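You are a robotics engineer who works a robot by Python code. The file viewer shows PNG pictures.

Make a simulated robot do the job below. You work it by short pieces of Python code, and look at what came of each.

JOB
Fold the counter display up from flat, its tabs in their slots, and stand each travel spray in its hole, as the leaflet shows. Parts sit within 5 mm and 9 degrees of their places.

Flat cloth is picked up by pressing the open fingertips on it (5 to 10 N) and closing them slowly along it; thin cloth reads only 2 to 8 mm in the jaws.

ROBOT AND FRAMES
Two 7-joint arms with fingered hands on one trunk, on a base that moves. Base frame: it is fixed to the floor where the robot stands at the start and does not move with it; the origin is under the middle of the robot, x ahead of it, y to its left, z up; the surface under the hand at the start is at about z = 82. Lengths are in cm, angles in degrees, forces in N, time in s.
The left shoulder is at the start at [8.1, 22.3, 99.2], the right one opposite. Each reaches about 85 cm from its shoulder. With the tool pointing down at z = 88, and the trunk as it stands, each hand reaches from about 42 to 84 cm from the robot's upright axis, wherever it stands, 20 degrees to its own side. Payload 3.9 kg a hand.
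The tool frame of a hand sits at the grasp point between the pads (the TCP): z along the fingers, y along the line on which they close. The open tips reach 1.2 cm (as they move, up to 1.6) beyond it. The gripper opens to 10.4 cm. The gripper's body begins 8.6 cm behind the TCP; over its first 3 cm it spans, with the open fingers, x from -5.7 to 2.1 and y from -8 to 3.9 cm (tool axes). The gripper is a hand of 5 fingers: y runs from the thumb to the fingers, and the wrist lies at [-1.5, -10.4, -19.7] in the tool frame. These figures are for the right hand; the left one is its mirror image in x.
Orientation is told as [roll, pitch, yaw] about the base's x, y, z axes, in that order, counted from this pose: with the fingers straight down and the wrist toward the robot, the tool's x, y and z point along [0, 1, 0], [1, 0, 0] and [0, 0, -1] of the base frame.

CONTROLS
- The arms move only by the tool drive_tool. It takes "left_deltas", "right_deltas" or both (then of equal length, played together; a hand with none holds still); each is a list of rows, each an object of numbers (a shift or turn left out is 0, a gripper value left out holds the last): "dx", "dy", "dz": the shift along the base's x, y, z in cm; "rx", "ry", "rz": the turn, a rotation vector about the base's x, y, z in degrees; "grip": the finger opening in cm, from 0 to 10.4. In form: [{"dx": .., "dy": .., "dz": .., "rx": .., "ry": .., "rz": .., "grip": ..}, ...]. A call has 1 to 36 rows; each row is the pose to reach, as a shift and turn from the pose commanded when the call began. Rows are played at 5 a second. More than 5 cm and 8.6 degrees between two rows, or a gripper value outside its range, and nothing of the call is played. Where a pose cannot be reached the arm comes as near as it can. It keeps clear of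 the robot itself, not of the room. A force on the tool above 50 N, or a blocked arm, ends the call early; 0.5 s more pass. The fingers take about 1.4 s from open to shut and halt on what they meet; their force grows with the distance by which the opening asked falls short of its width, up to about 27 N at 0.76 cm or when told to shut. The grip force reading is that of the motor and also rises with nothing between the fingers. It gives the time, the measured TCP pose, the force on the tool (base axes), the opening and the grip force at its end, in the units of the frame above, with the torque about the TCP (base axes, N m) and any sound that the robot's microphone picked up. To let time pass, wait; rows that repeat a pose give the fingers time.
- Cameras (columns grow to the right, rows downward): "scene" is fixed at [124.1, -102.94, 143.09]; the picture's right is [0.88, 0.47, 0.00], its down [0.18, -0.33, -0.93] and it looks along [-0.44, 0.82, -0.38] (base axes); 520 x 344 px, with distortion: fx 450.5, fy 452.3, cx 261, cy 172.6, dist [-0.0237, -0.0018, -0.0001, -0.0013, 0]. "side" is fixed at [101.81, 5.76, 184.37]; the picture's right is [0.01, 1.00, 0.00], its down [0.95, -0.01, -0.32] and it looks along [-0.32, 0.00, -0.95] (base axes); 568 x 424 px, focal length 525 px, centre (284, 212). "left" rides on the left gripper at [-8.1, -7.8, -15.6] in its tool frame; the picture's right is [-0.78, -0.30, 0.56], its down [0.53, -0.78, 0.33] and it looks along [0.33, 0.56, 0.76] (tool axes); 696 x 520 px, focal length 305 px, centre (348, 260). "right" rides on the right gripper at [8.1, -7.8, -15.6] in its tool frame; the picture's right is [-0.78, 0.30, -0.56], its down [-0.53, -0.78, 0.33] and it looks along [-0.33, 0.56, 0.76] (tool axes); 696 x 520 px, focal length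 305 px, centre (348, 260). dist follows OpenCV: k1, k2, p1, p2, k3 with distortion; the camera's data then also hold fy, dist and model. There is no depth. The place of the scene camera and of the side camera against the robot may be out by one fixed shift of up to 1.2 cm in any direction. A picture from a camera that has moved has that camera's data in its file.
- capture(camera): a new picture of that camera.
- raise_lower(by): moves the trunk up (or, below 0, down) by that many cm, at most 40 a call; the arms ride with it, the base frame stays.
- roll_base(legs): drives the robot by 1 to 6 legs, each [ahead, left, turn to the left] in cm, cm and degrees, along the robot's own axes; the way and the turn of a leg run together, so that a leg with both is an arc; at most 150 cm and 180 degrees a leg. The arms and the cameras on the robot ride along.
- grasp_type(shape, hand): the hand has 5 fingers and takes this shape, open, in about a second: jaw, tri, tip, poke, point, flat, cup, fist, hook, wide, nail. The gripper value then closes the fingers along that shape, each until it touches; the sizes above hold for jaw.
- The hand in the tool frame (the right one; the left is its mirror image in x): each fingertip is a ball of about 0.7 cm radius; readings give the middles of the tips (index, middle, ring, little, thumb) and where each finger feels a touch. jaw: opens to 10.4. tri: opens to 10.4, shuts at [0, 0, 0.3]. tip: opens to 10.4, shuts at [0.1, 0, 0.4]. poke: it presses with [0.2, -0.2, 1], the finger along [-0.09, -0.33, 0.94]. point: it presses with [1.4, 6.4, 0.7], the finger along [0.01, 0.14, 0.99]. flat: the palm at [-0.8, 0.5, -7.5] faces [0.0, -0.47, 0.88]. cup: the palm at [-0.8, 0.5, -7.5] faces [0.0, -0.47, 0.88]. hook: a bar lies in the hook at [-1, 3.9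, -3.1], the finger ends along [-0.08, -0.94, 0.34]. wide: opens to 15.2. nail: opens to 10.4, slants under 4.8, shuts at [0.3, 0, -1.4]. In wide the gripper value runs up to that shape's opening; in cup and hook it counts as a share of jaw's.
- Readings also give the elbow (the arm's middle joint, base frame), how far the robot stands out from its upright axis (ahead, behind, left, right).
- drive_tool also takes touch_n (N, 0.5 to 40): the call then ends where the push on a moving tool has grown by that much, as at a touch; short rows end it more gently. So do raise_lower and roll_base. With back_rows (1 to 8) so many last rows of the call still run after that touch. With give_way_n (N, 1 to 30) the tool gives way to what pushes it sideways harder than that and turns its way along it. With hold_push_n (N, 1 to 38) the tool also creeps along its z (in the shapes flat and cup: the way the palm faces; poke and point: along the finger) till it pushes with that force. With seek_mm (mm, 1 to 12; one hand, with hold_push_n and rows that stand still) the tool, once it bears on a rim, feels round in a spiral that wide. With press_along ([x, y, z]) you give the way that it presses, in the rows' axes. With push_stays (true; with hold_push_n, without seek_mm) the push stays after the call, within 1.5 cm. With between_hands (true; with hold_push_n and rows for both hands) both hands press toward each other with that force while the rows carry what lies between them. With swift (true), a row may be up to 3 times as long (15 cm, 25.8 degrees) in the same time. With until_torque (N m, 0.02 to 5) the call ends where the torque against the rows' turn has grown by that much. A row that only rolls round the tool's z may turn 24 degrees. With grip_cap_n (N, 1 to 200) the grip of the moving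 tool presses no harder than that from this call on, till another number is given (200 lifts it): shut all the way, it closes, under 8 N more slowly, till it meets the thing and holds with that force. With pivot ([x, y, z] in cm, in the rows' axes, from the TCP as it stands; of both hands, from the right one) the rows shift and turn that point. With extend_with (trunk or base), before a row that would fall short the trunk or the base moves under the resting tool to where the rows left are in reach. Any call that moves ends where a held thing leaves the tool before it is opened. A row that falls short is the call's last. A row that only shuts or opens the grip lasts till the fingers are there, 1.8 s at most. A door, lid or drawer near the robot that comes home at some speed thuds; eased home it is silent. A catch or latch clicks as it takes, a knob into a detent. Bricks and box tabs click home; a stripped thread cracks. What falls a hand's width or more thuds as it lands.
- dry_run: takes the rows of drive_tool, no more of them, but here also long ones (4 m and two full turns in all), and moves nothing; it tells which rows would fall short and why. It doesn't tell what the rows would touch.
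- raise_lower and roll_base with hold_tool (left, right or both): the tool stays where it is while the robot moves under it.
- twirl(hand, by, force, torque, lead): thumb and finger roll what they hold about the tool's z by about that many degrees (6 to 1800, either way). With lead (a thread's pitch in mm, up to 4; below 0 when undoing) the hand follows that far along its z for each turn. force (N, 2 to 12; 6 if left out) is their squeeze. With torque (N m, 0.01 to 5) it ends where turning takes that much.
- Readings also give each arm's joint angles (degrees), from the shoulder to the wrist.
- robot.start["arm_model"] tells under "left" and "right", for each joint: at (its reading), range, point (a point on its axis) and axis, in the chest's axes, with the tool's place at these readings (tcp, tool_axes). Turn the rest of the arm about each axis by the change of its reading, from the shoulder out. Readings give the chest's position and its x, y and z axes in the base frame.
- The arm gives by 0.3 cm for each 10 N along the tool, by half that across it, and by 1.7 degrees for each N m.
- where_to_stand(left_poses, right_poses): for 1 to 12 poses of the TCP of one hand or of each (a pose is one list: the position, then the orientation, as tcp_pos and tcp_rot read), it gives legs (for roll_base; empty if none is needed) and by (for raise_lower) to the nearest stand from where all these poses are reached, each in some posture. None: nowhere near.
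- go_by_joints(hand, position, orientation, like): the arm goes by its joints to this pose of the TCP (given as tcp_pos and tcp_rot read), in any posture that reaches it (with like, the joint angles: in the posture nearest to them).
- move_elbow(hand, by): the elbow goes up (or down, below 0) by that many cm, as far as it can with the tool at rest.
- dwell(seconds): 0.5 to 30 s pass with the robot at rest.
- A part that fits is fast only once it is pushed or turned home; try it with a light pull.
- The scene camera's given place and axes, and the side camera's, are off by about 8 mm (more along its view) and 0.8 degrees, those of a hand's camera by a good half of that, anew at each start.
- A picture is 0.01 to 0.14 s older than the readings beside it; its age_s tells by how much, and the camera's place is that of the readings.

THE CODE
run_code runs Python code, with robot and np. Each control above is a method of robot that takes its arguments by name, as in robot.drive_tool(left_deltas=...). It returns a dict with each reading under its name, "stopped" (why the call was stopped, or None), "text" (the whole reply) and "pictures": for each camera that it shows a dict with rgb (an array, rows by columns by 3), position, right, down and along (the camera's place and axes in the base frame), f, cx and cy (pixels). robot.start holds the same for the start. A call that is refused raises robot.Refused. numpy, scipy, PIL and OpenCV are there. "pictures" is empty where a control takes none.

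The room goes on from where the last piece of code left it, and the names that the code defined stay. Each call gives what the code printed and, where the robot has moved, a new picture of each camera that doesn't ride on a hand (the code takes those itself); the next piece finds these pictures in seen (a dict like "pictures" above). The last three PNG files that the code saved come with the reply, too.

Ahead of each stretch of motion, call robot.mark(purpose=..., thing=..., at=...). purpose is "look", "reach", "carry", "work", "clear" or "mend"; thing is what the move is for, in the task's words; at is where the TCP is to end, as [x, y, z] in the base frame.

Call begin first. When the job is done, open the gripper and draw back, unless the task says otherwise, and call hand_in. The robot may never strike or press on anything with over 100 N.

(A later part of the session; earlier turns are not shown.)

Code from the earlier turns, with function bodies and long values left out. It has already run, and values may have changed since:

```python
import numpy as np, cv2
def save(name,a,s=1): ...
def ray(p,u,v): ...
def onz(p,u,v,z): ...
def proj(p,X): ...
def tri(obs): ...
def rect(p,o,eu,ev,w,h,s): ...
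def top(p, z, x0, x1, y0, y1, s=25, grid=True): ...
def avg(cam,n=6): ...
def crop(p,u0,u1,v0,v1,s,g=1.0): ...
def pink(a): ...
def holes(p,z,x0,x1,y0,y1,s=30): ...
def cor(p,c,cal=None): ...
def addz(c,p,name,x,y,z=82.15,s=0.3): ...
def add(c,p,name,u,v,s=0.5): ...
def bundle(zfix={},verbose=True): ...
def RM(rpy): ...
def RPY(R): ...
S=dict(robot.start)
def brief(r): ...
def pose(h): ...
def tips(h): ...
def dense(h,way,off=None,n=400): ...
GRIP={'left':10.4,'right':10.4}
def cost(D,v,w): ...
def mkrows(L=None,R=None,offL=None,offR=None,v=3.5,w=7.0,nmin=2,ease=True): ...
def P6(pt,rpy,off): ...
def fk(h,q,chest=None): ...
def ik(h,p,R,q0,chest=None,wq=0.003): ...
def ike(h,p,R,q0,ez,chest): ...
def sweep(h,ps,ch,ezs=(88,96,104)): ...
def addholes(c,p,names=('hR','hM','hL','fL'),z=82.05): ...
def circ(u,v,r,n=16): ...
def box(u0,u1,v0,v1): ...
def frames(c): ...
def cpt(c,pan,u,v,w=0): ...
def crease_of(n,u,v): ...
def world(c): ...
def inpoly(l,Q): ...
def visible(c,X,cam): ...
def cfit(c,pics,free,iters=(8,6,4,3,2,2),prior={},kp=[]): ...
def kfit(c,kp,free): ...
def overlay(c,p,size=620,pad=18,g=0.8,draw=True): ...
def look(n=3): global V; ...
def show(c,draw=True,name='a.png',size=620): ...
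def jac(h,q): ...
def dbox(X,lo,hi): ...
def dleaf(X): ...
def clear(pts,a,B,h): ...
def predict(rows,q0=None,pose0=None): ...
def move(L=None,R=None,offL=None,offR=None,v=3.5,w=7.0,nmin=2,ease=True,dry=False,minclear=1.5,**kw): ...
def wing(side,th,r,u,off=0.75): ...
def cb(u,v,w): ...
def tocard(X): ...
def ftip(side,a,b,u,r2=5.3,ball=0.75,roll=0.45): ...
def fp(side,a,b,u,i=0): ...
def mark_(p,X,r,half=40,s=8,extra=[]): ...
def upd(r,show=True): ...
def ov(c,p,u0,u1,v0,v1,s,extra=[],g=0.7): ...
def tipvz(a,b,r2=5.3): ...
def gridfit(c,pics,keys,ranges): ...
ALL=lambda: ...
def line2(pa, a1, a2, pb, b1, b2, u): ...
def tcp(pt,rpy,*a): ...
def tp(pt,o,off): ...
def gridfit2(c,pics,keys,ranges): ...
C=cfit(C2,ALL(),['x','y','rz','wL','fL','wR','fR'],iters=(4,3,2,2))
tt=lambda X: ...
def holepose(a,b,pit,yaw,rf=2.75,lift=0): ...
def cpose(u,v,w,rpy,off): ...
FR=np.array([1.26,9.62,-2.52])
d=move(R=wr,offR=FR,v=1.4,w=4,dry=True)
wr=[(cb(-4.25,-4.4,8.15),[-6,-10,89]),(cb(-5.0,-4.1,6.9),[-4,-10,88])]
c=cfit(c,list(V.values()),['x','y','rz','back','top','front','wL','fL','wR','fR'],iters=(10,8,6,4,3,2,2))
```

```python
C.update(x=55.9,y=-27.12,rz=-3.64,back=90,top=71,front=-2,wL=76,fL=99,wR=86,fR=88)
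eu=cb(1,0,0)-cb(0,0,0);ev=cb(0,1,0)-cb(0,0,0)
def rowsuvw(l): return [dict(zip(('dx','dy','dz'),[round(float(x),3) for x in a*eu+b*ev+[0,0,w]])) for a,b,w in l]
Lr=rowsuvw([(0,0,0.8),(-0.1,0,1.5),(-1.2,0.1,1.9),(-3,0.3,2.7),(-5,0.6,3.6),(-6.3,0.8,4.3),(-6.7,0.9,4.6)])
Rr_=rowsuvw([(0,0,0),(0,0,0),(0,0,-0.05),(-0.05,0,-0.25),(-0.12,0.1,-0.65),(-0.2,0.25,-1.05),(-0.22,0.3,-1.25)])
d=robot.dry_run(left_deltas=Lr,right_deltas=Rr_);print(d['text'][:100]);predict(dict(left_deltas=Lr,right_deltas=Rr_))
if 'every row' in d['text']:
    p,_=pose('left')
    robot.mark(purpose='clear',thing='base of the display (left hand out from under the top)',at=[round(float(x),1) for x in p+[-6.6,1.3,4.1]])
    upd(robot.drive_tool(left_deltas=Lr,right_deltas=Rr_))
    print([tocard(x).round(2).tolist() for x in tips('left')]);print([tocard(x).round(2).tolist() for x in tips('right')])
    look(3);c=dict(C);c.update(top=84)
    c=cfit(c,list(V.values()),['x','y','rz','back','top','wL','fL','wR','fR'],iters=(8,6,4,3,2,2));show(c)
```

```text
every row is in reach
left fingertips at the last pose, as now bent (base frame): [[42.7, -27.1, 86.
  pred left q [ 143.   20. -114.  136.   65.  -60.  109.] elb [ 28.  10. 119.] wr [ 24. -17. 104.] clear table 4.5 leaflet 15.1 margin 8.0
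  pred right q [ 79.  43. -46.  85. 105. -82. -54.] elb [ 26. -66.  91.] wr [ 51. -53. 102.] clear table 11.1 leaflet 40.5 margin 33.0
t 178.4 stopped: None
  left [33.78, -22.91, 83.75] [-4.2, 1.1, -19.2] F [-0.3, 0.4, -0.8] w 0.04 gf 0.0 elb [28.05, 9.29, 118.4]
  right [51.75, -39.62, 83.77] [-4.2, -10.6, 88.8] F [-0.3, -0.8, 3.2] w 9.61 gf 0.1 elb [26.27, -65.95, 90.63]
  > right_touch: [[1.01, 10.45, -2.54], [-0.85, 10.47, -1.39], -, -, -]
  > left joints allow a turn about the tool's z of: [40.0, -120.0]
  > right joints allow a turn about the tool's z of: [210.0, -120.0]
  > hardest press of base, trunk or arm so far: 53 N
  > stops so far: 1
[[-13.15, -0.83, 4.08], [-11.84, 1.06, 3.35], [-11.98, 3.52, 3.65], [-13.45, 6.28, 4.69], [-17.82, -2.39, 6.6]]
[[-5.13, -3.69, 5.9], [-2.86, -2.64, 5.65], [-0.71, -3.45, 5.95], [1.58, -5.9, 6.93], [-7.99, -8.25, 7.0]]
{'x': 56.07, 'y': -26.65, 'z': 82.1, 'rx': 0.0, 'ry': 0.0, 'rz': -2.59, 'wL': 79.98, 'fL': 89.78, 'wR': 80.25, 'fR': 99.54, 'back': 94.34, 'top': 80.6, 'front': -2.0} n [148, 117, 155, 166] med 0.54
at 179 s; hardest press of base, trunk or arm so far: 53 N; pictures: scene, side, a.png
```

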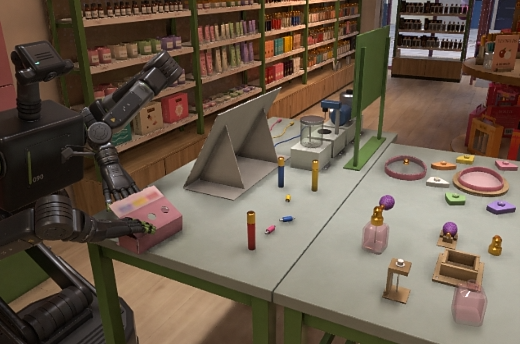

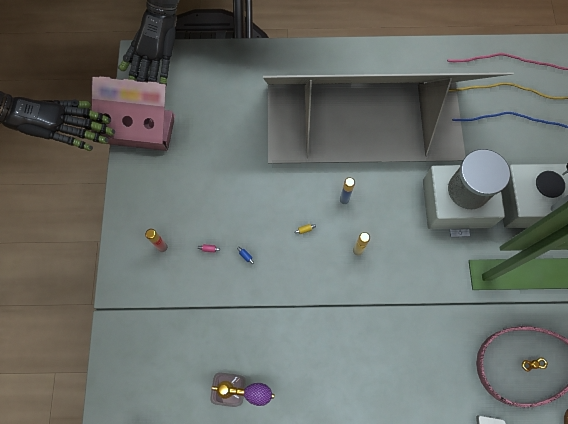

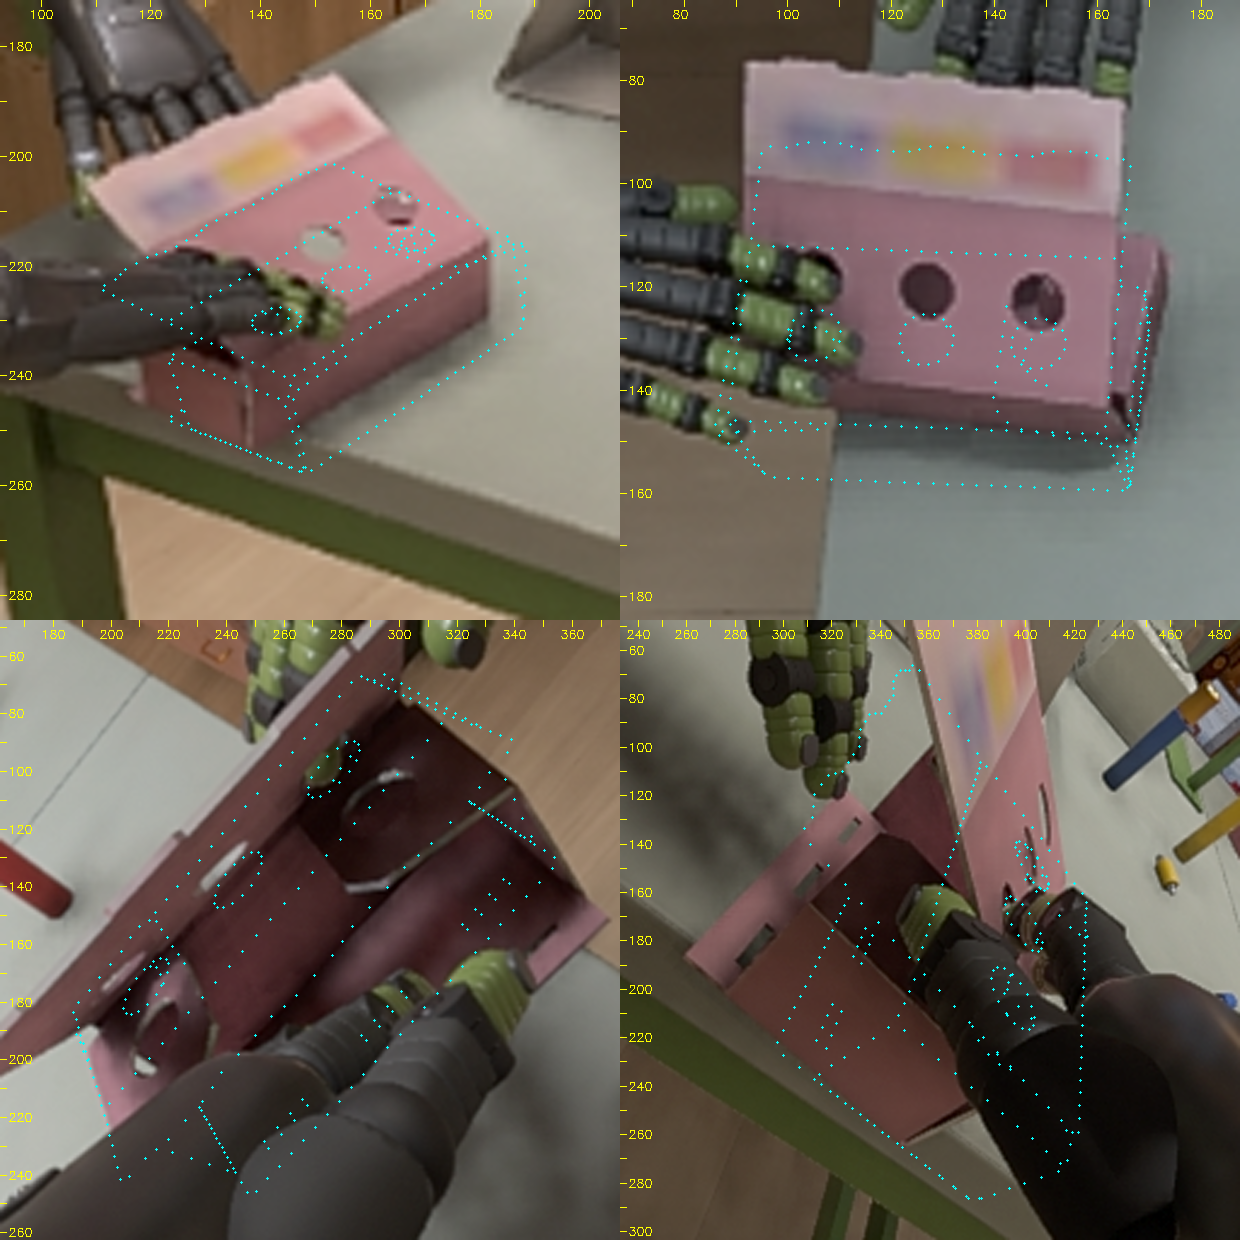

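```python
s_,sc,l,r=V['side'],V['scene'],V['left'],V['right']
kp=[(s_,'top',8.5,0,126.7,121),(s_,'top',8.5,4.5,148.3,123),(s_,'top',12.25,-7.5,91.5,98.5),(s_,'top',12.25,7.5,163.3,106),(s_,'front',16.5,-7.5,91.5,76.5),(s_,'front',16.5,7.5,164.5,84),(s_,'top',4.8,7.5,161.5,143),
(sc,'top',8.5,0,151.5,215.7),(sc,'top',8.5,4.5,164.3,208.8),(sc,'top',4.8,7.5,181.5,215),(sc,'base',0.08,7.5,181.7,229),(sc,'base',0.08,-7.5,138.5,253),(sc,'top',12.25,7.5,163,196),(sc,'front',16.5,7.5,153.5,185),
(r,'base',-8.58,-7.5,259,187.5),(r,'base',0.0,-7.5,350,263),(r,'wR',-7.1,-11.65,311,165),(l,'base',-8.58,-7.5,372,151)]
c=dict(C);c.update(x=53.9,y=-26.5,rz=-5,back=80,top=75)
c=kfit(c,kp,['x','y','rz','back','top','front','wR'])
c.update(wL=72,fL=102,fR=95)
c=cfit(c,list(V.values()),['x','y','rz','back','top','wL','fL','wR','fR'],iters=(4,3,2,2));show(c)
C.update(c)
print([tocard(x).round(2).tolist() for x in tips('left')]);print([tocard(x).round(2).tolist() for x in tips('right')])
Rt,tt_=frames(C)['top'];print([(Rt.T@(x-tt_)).round(2).tolist() for x in tips('right')])
```

```text
{'x': 53.09, 'y': -26.49, 'z': 82.1, 'rx': 0.0, 'ry': 0.0, 'rz': -6.74, 'wL': 76.0, 'fL': 99.0, 'wR': 92.43, 'fR': 88.0, 'back': 80.93, 'top': 70.27, 'front': -3.61} [ 0.  -0.2  0.1  0.  -0.2 -0.   0.6 -0.2 -0.1  0.5  0.2  0.3  0.4 -0.3 -0.1  0.1  0.   0.3  0.3 -1.  -0.6 -0.4 -0.6  0.7  0.4 -0.3 -0.1 -0.1  0.5
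  0.3 -2.5  0.5  0.1  0.1  0.   0.4]
{'x': 53.11, 'y': -26.6, 'z': 82.1, 'rx': 0.0, 'ry': 0.0, 'rz': -7.49, 'wL': 72.75, 'fL': 98.43, 'wR': 93.3, 'fR': 97.08, 'back': 82.53, 'top': 68.49, 'front': -3.61} n [275, 211, 243, 296] med 0.49
[[-10.23, -1.87, 4.08], [-9.05, 0.1, 3.35], [-9.35, 2.55, 3.65], [-11.01, 5.21, 4.69], [-14.79, -3.73, 6.6]]
[[-2.04, -4.18, 5.9], [0.16, -2.98, 5.65], [2.36, -3.64, 5.95], [4.81, -5.93, 6.93], [-4.58, -8.93, 7.0]]
[[7.78, -4.18, 0.25], [5.74, -2.98, -0.59], [3.96, -3.64, -1.92], [2.29, -5.93, -3.96], [10.54, -8.93, 0.53]]
at 179 s; hardest press of base, trunk or arm so far: 53 N; pictures: a.png
```

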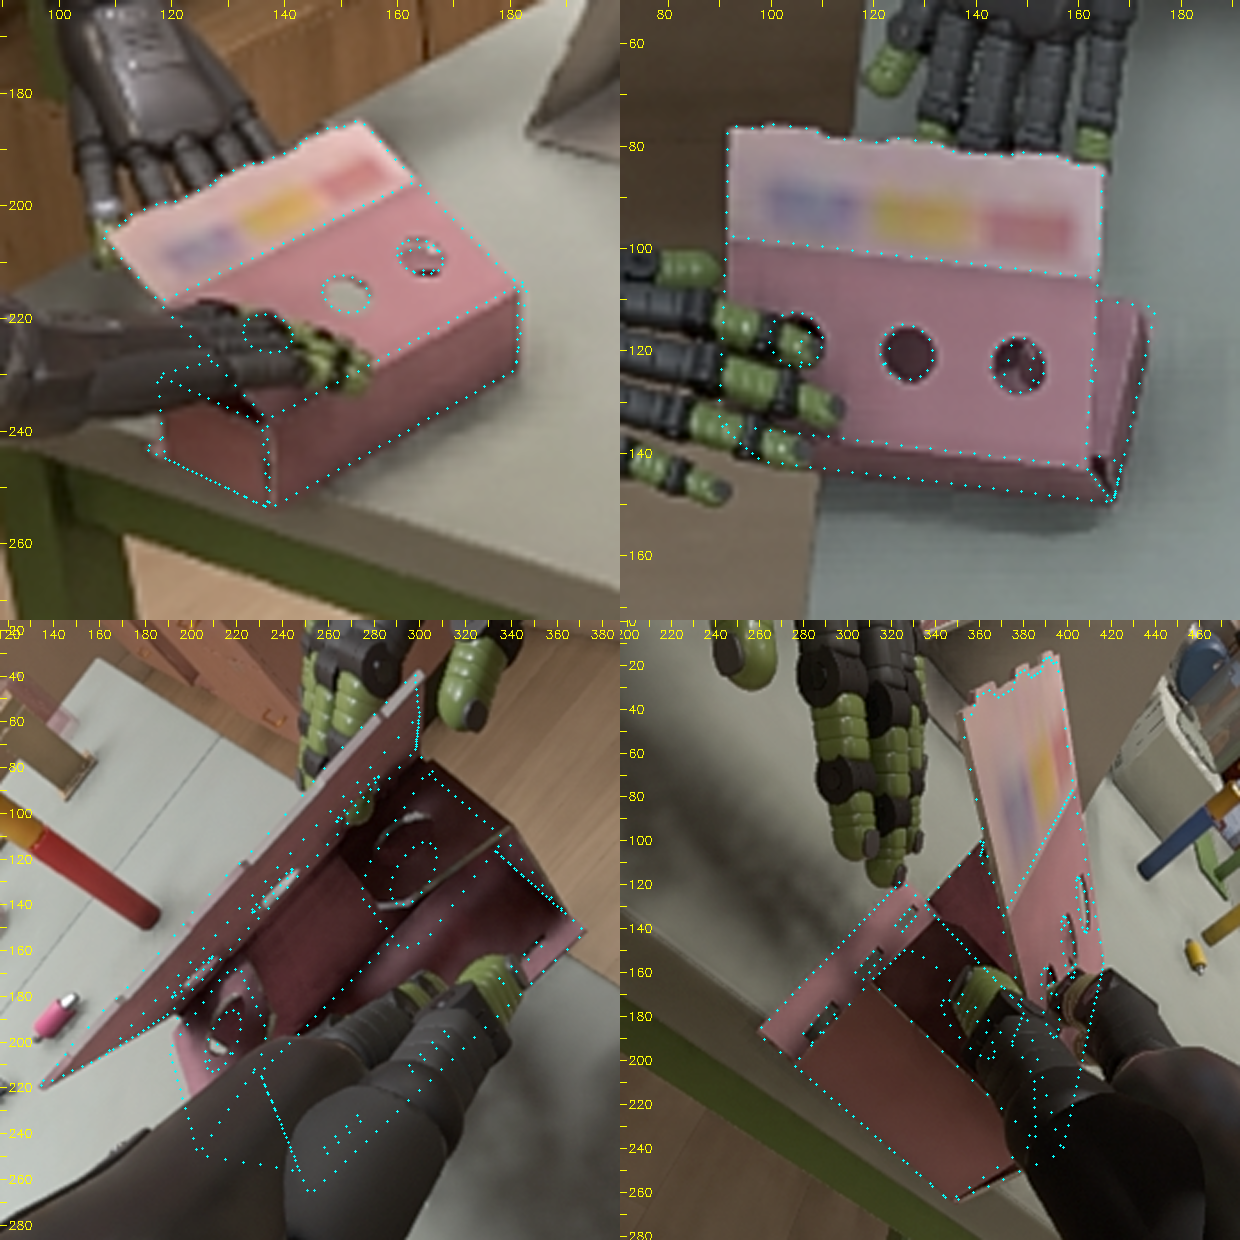

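```python
C.update(rz=-7.0,y=-26.55,fR=88,wR=91)
p,Rr=pose('left')
robot.mark(purpose='reach',thing='front panel and back wall of the display',at=[round(float(x),1) for x in cb(-4.2,2,9)])
move(L=[(p+[0,0,2.0],[-1,1,-17])],v=1.2)
upd(robot.grasp_type(shape='jaw',hand='left'));GRIP['left']=10.4
print([tocard(x).round(2).tolist() for x in tips('left')])
FRI=np.array(S['right_fingertips'][0]);pi=tips('right')[0];print(FRI,S['right_fingertips'],tocard(pi))
p,Rr=pose('left')
wl=[(p+[-0.3,0,6.5],[0,0,-14]),(cb(-12,2.5,10.3),[0,0,-9]),(cb(-4.0,2,9.0),[0,0,-7],10.4)]
wr=[(pi+[0.05,0,-0.35],[-10,-10.5,88.5]),(pi+[0.1,0,-1.15],[-20,-10.5,88.5]),(pi+[0.1,0,-1.17],[-20.2,-10.5,88.5])]
rows=mkrows(L=wl,R=wr,offR=FRI,v=2.4);predict(rows);print(robot.dry_run(**rows)['text'][:80])
print([(r['dx'],r['dz']) for r in rows['left_deltas']]);print([(r['dx'],r['dz'],r['ry']) for r in rows['right_deltas']])
```

```text
pred left q [ 145.   17. -113.  133.   75.  -61.  105.] elb [ 27.   8. 120.] wr [ 24. -18. 106.] clear table 8.2 leaflet 20.5 margin 11.0
t 179.6 stopped: None
  left [33.77, -22.95, 85.89] [-0.9, 0.9, -16.7] F [0.3, 0.3, 0.3] w 0.04 gf 0.0 elb [26.93, 8.23, 120.43]
  right [51.72, -39.59, 83.76] [-4.2, -10.7, 88.5] F [-0.4, -0.6, 2.8] w 9.61 gf 0.0 elb [26.27, -65.95, 90.63]
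  > right_touch: [[1.0, 10.19, -2.55], [-0.7, 10.56, -1.5], -, -, -]
  > left joints allow a turn about the tool's z of: [250.0, -120.0]
  > hardest press of base, trunk or arm so far: 53 N
  > stops so far: 1
  q left [145.2, 17.6, -113.0, 132.7, 75.1, -61.0, 104.5]
t 180.7 stopped: None
  left [33.77, -22.96, 85.88] [-0.9, 0.9, -16.8] F [0.6, 1.3, 0.5] w 9.94 gf 0.1 elb [27.06, 8.04, 120.39]
  right [51.72, -39.63, 83.78] [-4.1, -10.4, 88.7] F [-0.4, 0.7, 1.2] w 0.0 gf 0.1 elb [26.27, -65.95, 90.63]
  > right_touch: [[1.03, 9.44, -2.66], [-0.76, 10.57, -1.4], -, -, -]
  > hardest press of base, trunk or arm so far: 53 N
  > stops so far: 1
[[-13.6, -0.47, 3.57], [-13.3, 1.28, 3.23], [-12.48, 2.8, 3.9], [-12.87, 4.65, 5.83], [-25.07, 1.26, 3.52]]
[ 1.18  9.64 -2.52] [[1.18, 9.64, -2.52], [-1.04, 10.72, -2.01], [-3.21, 9.8, -2.29], [-5.49, 7.48, -3.56], [4.11, 5.58, -4.69]] [-2.03 -4.29  5.81]
  pred left q [ 141.   14. -115.  100.   86.  -62.   81.] elb [ 29.   6. 119.] wr [ 39. -21. 111.] clear table 10.0 leaflet 16.8 margin 29.0
  pred right q [ 71.  49. -43.  98.  97. -68. -57.] elb [ 22. -68.  89.] wr [ 46. -53. 100.] clear table 10.6 leaflet 40.4 margin 46.0
every row is in reach
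left fingertips at the last pose, as now bent (base frame)
[(-0.06, 0.681), (-0.17, 2.272), (-0.266, 4.549), (-0.037, 6.505), (2.238, 6.514), (4.514, 6.518), (6.791, 6.52), (9.067, 6.469), (11.305, 6.186), (13.483, 5.742), (14.978, 5.38), (15.614, 5.22)]
[(0.021, -0.015, -0.472), (0.071, -0.053, -1.573), (0.142, -0.109, -3.149), (0.213, -0.171, -4.727), (0.283, -0.238, -6.309), (0.354, -0.308, -7.893), (0.426, -0.382, -9.48), (0.497, -0.46, -11.067), (0.565, -0.542, -12.655), (0.629, -0.628, -14.244), (0.67, -0.692, -15.355), (0.686, -0.722, -15.831)]
at 181 s; hardest press of base, trunk or arm so far: 53 N; pictures: scene, side
```

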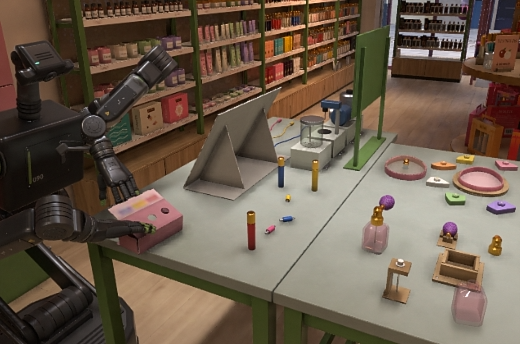

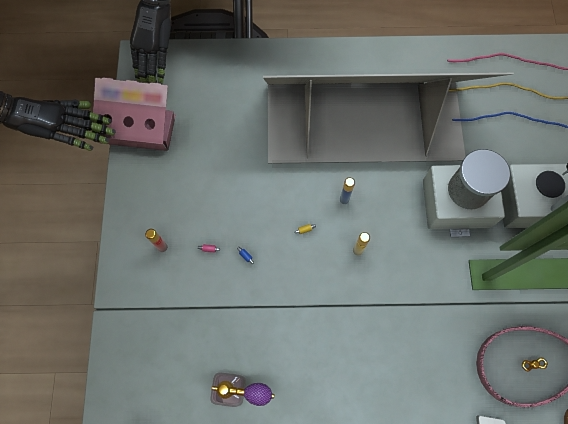

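```python
wl=[(p+[-0.9,0,3.5],[0,0,-15.5]),(p+[-0.6,0,7.0],[0,0,-14]),(cb(-12,2.5,10.8),[0,0,-9]),(cb(-4.0,2,9.0),[0,0,-7],10.4)]
rl=mkrows(L=wl,v=2.4)['left_deltas'];rr=mkrows(R=wr,offR=FRI,v=0.8,w=3.5)['right_deltas'];print(len(rl),len(rr))
rr=rr+[rr[-1]]*(len(rl)-len(rr))
predict(dict(left_deltas=rl,right_deltas=rr))
upd(robot.drive_tool(left_deltas=rl,right_deltas=rr))
look(3);c=dict(C);c.update(top=84,back=87,x=53.6)
c=cfit(c,list(V.values()),['x','y','rz','back','top','front'],iters=(10,8,6,4,3,2,2));show(c)
save('b.png',np.hstack([V['left']['rgb'],V['right']['rgb']]))
```

```text
12 7
  pred left q [ 141.   14. -115.  100.   86.  -62.   81.] elb [ 29.   6. 119.] wr [ 39. -21. 111.] clear table 10.0 leaflet 16.7 margin 29.0
  pred right q [ 71.  49. -43.  98.  97. -68. -57.] elb [ 22. -68.  89.] wr [ 46. -53. 100.] clear table 10.6 leaflet 40.4 margin 46.0
t 183.7 stopped: None
  left [49.42, -24.09, 90.91] [0.4, -0.2, -7.1] F [0.0, 0.5, 0.1] w 10.19 gf 0.0 elb [29.43, 6.52, 117.73]
  right [52.36, -39.64, 83.12] [-20.1, -10.8, 88.1] F [-0.2, 1.8, 3.3] w 0.0 gf 0.0 elb [22.64, -68.82, 89.58]
  > right_touch: [[1.19, 8.93, -2.46], [-0.82, 10.56, -1.39], -, -, -]
  > left joints allow a turn about the tool's z of: [150.0, -100.0]
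  > right joints allow a turn about the tool's z of: [130.0, -140.0]
  > hardest press of base, trunk or arm so far: 53 N
  > stops so far: 1
{'x': 53.21, 'y': -26.5, 'z': 82.1, 'rx': 0.0, 'ry': 0.0, 'rz': -7.63, 'wL': 72.75, 'fL': 98.43, 'wR': 91.0, 'fR': 88.0, 'back': 77.87, 'top': 99.57, 'front': -1.07} n [284, 158, 160, 261] med 0.5
at 184 s; hardest press of base, trunk or arm so far: 53 N; pictures: scene, side, a.png, b.png
```

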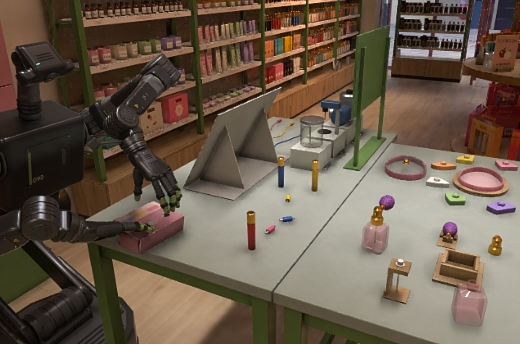

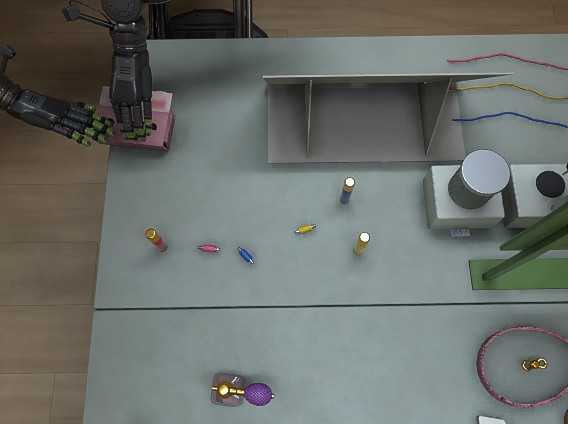

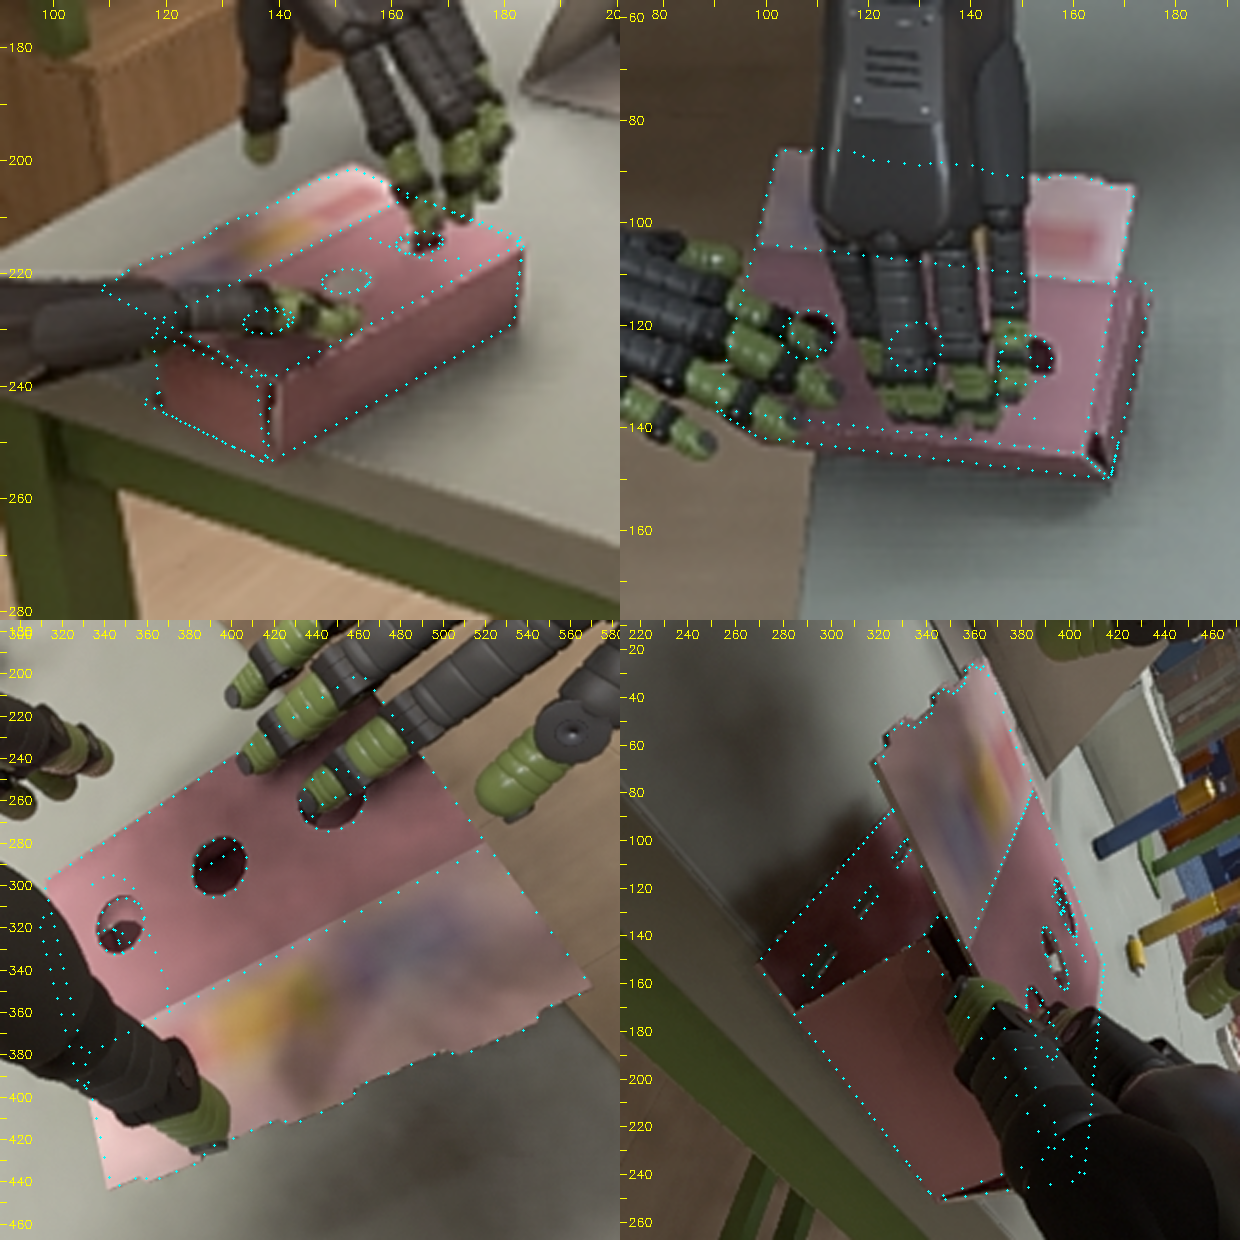

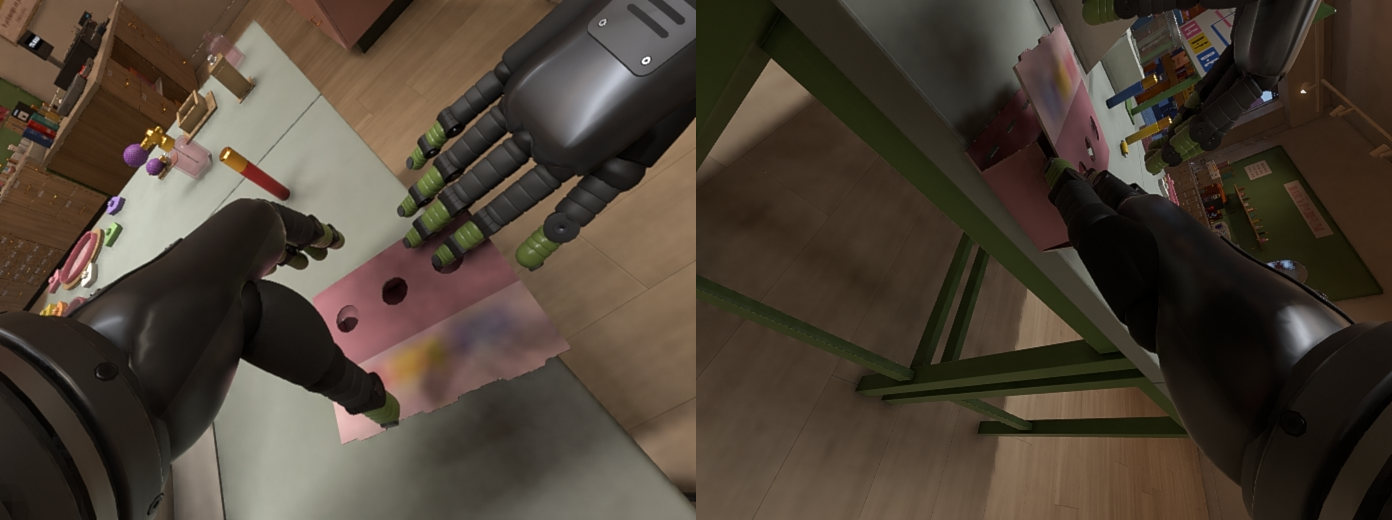

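```python
C.update(c);C['rz']=-7.5
print([tocard(x).round(2).tolist() for x in tips('left')],S['left_fingertips'])
RJ=[0,0,-7.5]
wl=[(cb(-3.75,2,6.0),RJ,10.2),(cb(-3.75,2,4.0),RJ,10.05),(cb(-3.5,2,2.95),RJ,9.5)]
robot.mark(purpose='work',thing='front panel of the display (fold it down)',at=[round(float(x),1) for x in wl[-1][0]])
move(L=wl,v=0.8,grip_cap_n=10)
print([tocard(x).round(2).tolist() for x in tips('left')])
look(3);c=dict(C);c.update(front=50)
c=cfit(c,list(V.values()),['x','y','rz','back','top','front'],iters=(12,8,6,4,3,2,2));show(c)
```

```text
[[1.75, 1.33, 8.55], [1.93, 3.08, 8.49], [1.89, 4.69, 8.9], [1.6, 6.2, 10.77], [-9.98, 1.83, 8.59]] [[-0.6, 5.81, 0.28], [1.14, 6.0, 0.35], [2.76, 5.98, -0.05], [4.28, 5.7, -1.91], [-0.02, -5.91, 0.2]]
  pred left q [ 134.   14. -116.  102.   77.  -60.   87.] elb [ 31.   6. 115.] wr [ 39. -21. 105.] clear table 8.7 leaflet 13.5 margin 31.0
t 186.3 stopped: None
  left [50.06, -24.1, 85.74] [-0.2, -0.3, -7.5] F [1.0, 1.0, 10.5] w 9.73 gf 5.6 elb [31.09, 6.14, 115.26]
  right [52.17, -39.72, 83.09] [-20.1, -10.5, 88.4] F [-3.6, 0.2, 1.3] w 9.6 gf 0.1 elb [22.71, -68.83, 89.14]
  > left_touch: [[-0.7, 4.45, -0.8], -, -, -, [-0.02, -5.24, 0.68]]
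  > right_touch: [[1.04, 9.67, -2.49], [-0.83, 10.51, -1.5], -, -, -]
  > left joints allow a turn about the tool's z of: [160.0, -120.0]
  > hardest press of base, trunk or arm so far: 53 N
  > stops so far: 1
  q left [135.4, 14.0, -115.5, 102.0, 77.5, -60.3, 86.4]
[[2.02, 1.37, 3.26], [1.99, 3.07, 3.25], [1.71, 4.81, 3.67], [1.41, 6.2, 5.23], [-9.15, 1.94, 3.42]]
{'x': 53.32, 'y': -26.44, 'z': 82.1, 'rx': 0.0, 'ry': 0.0, 'rz': -7.25, 'wL': 72.75, 'fL': 98.43, 'wR': 91.0, 'fR': 88.0, 'back': 82.9, 'top': 95.98, 'front': 42.07} n [271, 144, 173, 270] med 0.49
at 186 s; hardest press of base, trunk or arm so far: 53 N; pictures: scene, side, a.png
```

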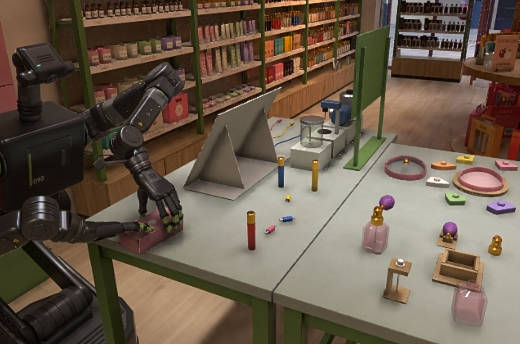

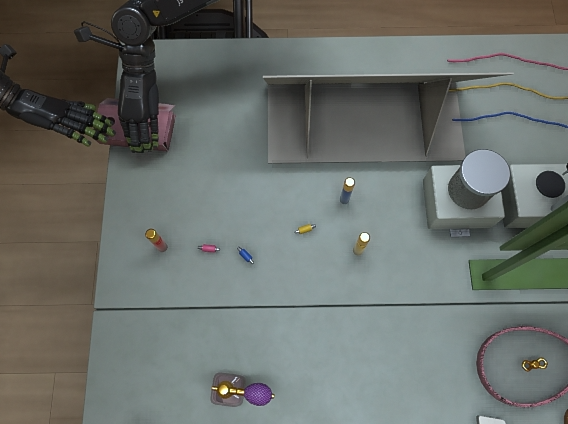

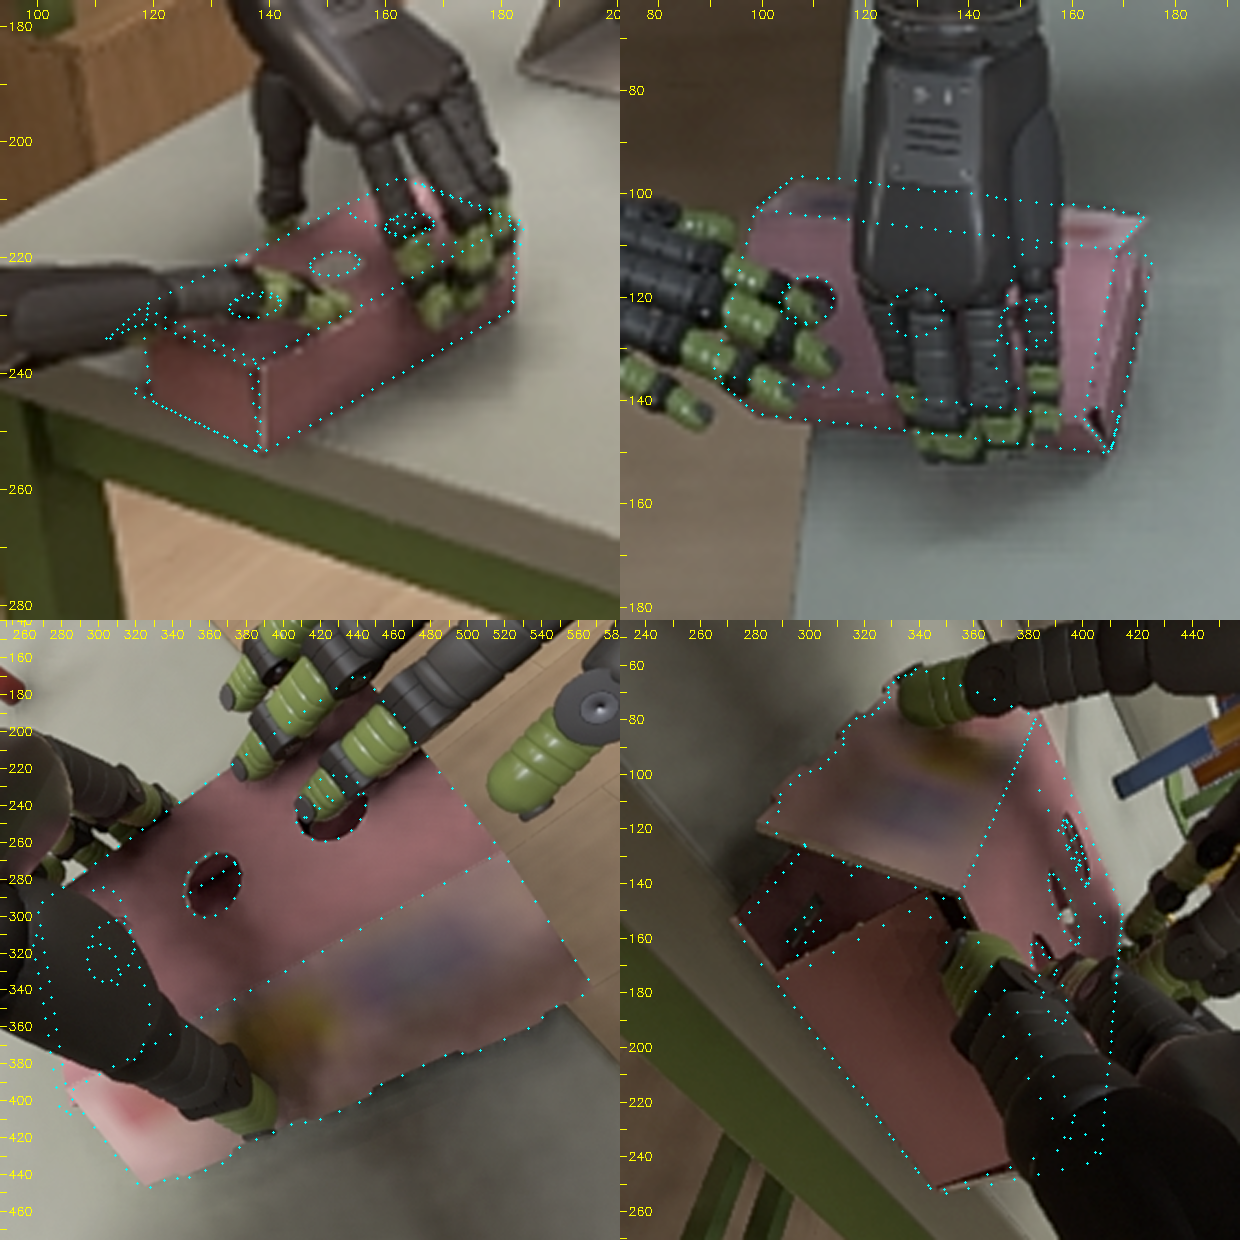

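```python
C.update(c);eu=cb(1,0,0)-cb(0,0,0);ev=cb(0,1,0)-cb(0,0,0)
Lr=rowsuvw([(0,0,0),(0,0,-0.1),(0,0,-0.25),(0,0,-0.4),(0,0,-0.5),(0,0,-0.5)])
for r_,g in zip(Lr,(9.3,9.1,8.9,8.7,8.6,8.6)): r_['grip']=g
Rr_=rowsuvw([(-0.15,0,0.02),(-0.3,0,0.05),(-0.45,0,0.1),(-0.55,0,0.15),(-0.6,0,0.2),(-0.6,0,0.2)])
upd(robot.drive_tool(left_deltas=Lr,right_deltas=Rr_));GRIP['left']=8.6
print([tocard(x).round(2).tolist() for x in tips('left')])
look(3);c=dict(C);c.update(front=68,back=88,top=91)
c=cfit(c,list(V.values()),['x','y','rz','back','top','front'],iters=(12,8,6,4,3,2,2));show(c)
save('b.png',crop(V['right'],255,395,60,200,7,0.5))
```

```text
t 188.2 stopped: None
  left [50.1, -24.07, 84.93] [-0.1, -0.2, -7.5] F [0.6, -0.1, 7.4] w 9.79 gf 4.4 elb [31.14, 6.23, 115.14]
  right [51.63, -39.66, 83.18] [-20.1, -10.7, 88.1] F [-1.5, -0.6, 2.3] w 9.6 gf 0.0 elb [21.74, -69.16, 89.74]
  > left_touch: [[-0.7, 4.12, -1.63], -, -, -, [-0.02, -5.21, 0.59]]
  > right_touch: [[0.52, 9.49, -2.05], [-0.91, 10.48, -1.35], -, -, -]
  > left joints allow a turn about the tool's z of: [160.0, -120.0]
  > right joints allow a turn about the tool's z of: [130.0, -140.0]
  > hardest press of base, trunk or arm so far: 53 N
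  > stops so far: 1
[[1.92, 1.25, 2.49], [1.94, 3.03, 2.44], [1.66, 4.77, 2.85], [1.47, 6.19, 4.35], [-9.16, 1.96, 2.43]]
{'x': 53.36, 'y': -26.49, 'z': 82.1, 'rx': 0.0, 'ry': 0.0, 'rz': -7.73, 'wL': 72.75, 'fL': 98.43, 'wR': 91.0, 'fR': 88.0, 'back': 88.6, 'top': 93.17, 'front': 69.84} n [267, 147, 168, 251] med 0.45
at 188 s; hardest press of base, trunk or arm so far: 53 N; pictures: scene, side, a.png, b.png
```

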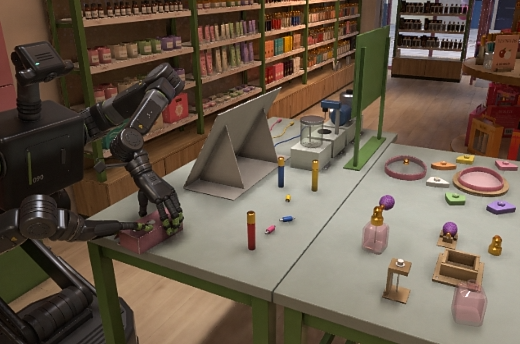

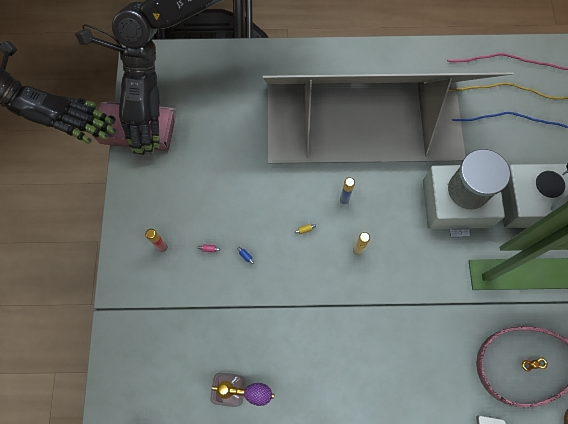

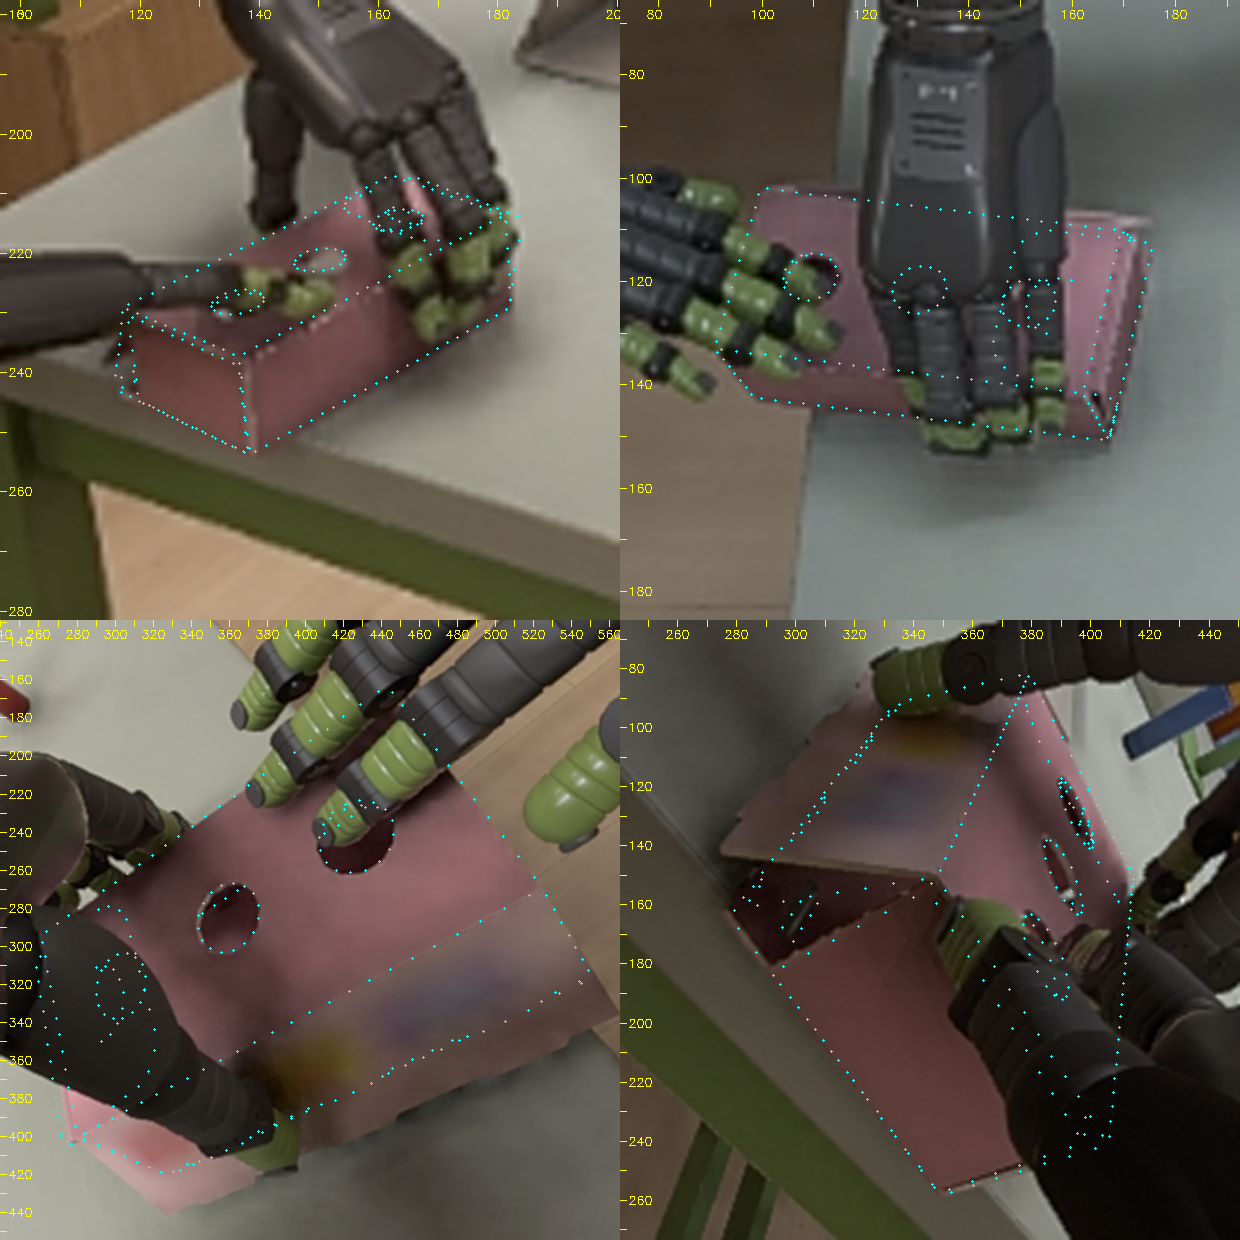

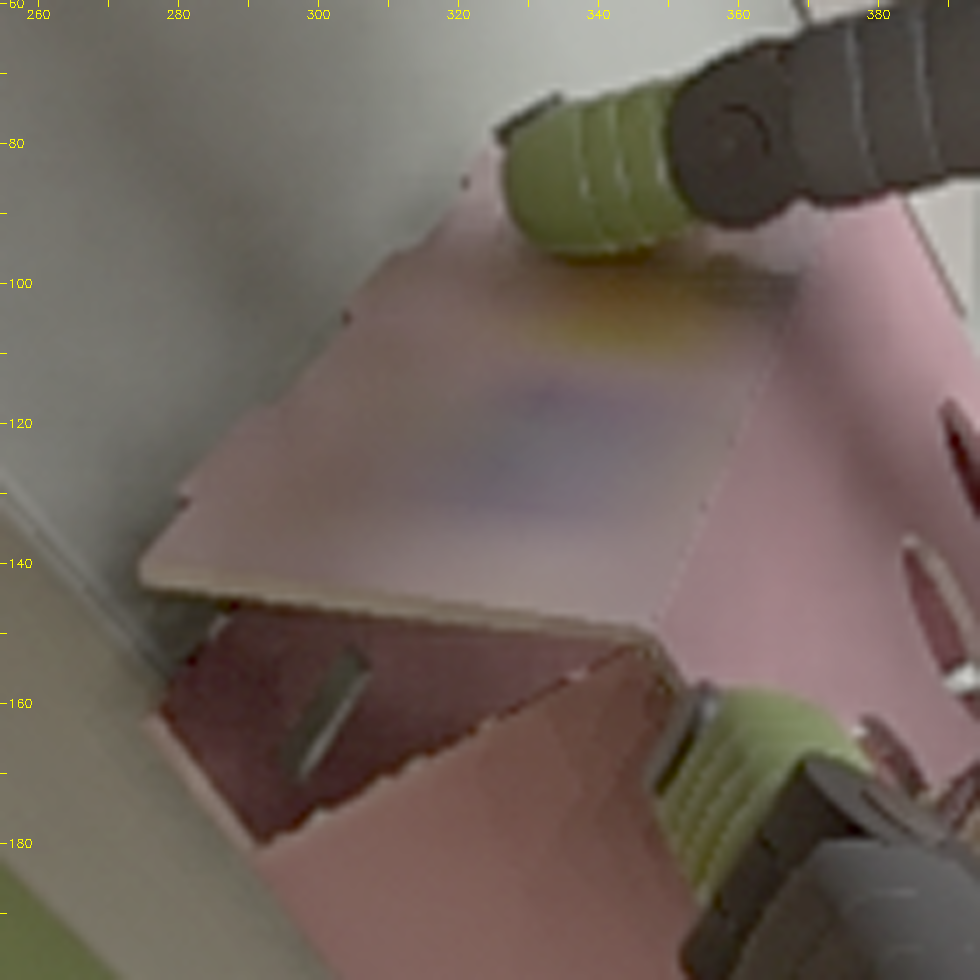

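```python
c['front']=52
c=cfit(c,list(V.values()),['x','y','rz','back','top','front'],iters=(6,4,3,2,2));C.update(c)
r=V['right'];n=cb(0,1,0)-cb(0,0,0)
def onv(p,a,b,v):
    d=ray(p,a,b);t=((cb(0,v,0)-p['position'])@n)/(d@n);return tocard(p['position']+t*d).round(2)
for nm,a,b in[('front corner outer',274.3,141),('front corner inner',275.5,143.7),('hinge outer',347.5,149),('hinge inner',346,152),('wall foot',292,181.5),('lip corner top',277.5,161.5),('lip corner bottom',275.5,163.3),('back foot',350,257.5)]:
    print(nm,onv(r,a,b,-7.5))
print('tab',onv(r,280.3,130,-6.1),onv(r,281.5,132.3,-6.2))
print('slot',onv(r,297.5,171,-6.33),onv(r,294.5,167.5,-6.33),onv(r,307.5,155,-3.67),onv(r,304.5,152,-3.67))
for pan,u in(('top',12.25),('front',16.5),('front',16.75),('top',4.8)): print(pan,u,tocard(cpt(C,pan,u,-7.5)).round(2))
upd(robot.dwell(seconds=0.5));print(S['left_fingertips'])
```

```text
{'x': 53.25, 'y': -26.44, 'z': 82.1, 'rx': 0.0, 'ry': 0.0, 'rz': -7.46, 'wL': 72.75, 'fL': 98.43, 'wR': 91.0, 'fR': 88.0, 'back': 86.99, 'top': 95.34, 'front': 49.9} n [270, 162, 186, 265] med 0.5
front corner outer [-9.71 -7.5   0.82]
front corner inner [-9.55 -7.5   0.77]
hinge outer [-7.26 -7.5   4.51]
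hinge inner [-7.15 -7.5   4.34]
wall foot [-7.11 -7.5   0.07]
lip corner top [-8.62 -7.5   0.11]
lip corner bottom [-8.59 -7.5  -0.09]
back foot [ 0.14 -7.5   0.09]
tab [-9.86 -6.1   0.77] [-9.73 -6.2   0.81]
slot [-7.21 -6.33  0.16] [-7.51 -6.33  0.13] [-7.17 -3.67  0.02] [-7.46 -3.67 -0.04]
top 12.25 [-7.12 -7.5   4.41]
front 16.5 [-9.72 -7.5   1.05]
front 16.75 [-9.87 -7.5   0.85]
top 4.8 [ 0.33 -7.5   4.71]
t 188.7 stopped: None
  left [50.1, -24.05, 84.93] [-0.1, -0.2, -7.5] F [1.3, -0.3, 6.0] w 9.78 gf 5.3 elb [31.48, 6.3, 115.0]
  right [51.62, -39.63, 83.22] [-20.1, -10.6, 88.2] F [-0.9, 0.9, 1.4] w 0.01 gf 0.0 elb [22.2, -69.06, 89.27]
  > left_mean force: [1.31, -0.25, 6.33]
  > left_touch: [[-0.63, 4.15, -1.57], -, -, -, [0.02, -5.08, 0.62]]
  > right_mean force: [-0.9, -0.01, 1.68]
  > right_touch: [[0.75, 9.58, -1.93], [-0.82, 10.51, -1.28], -, -, -]
  > hardest press of base, trunk or arm so far: 53 N
  > stops so far: 1
[[-0.67, 5.41, 0.36], [1.11, 5.42, 0.41], [2.84, 5.14, -0.01], [4.26, 4.95, -1.51], [-0.01, -5.67, 0.38]]
at 189 s; hardest press of base, trunk or arm so far: 53 N; pictures: scene, side
```

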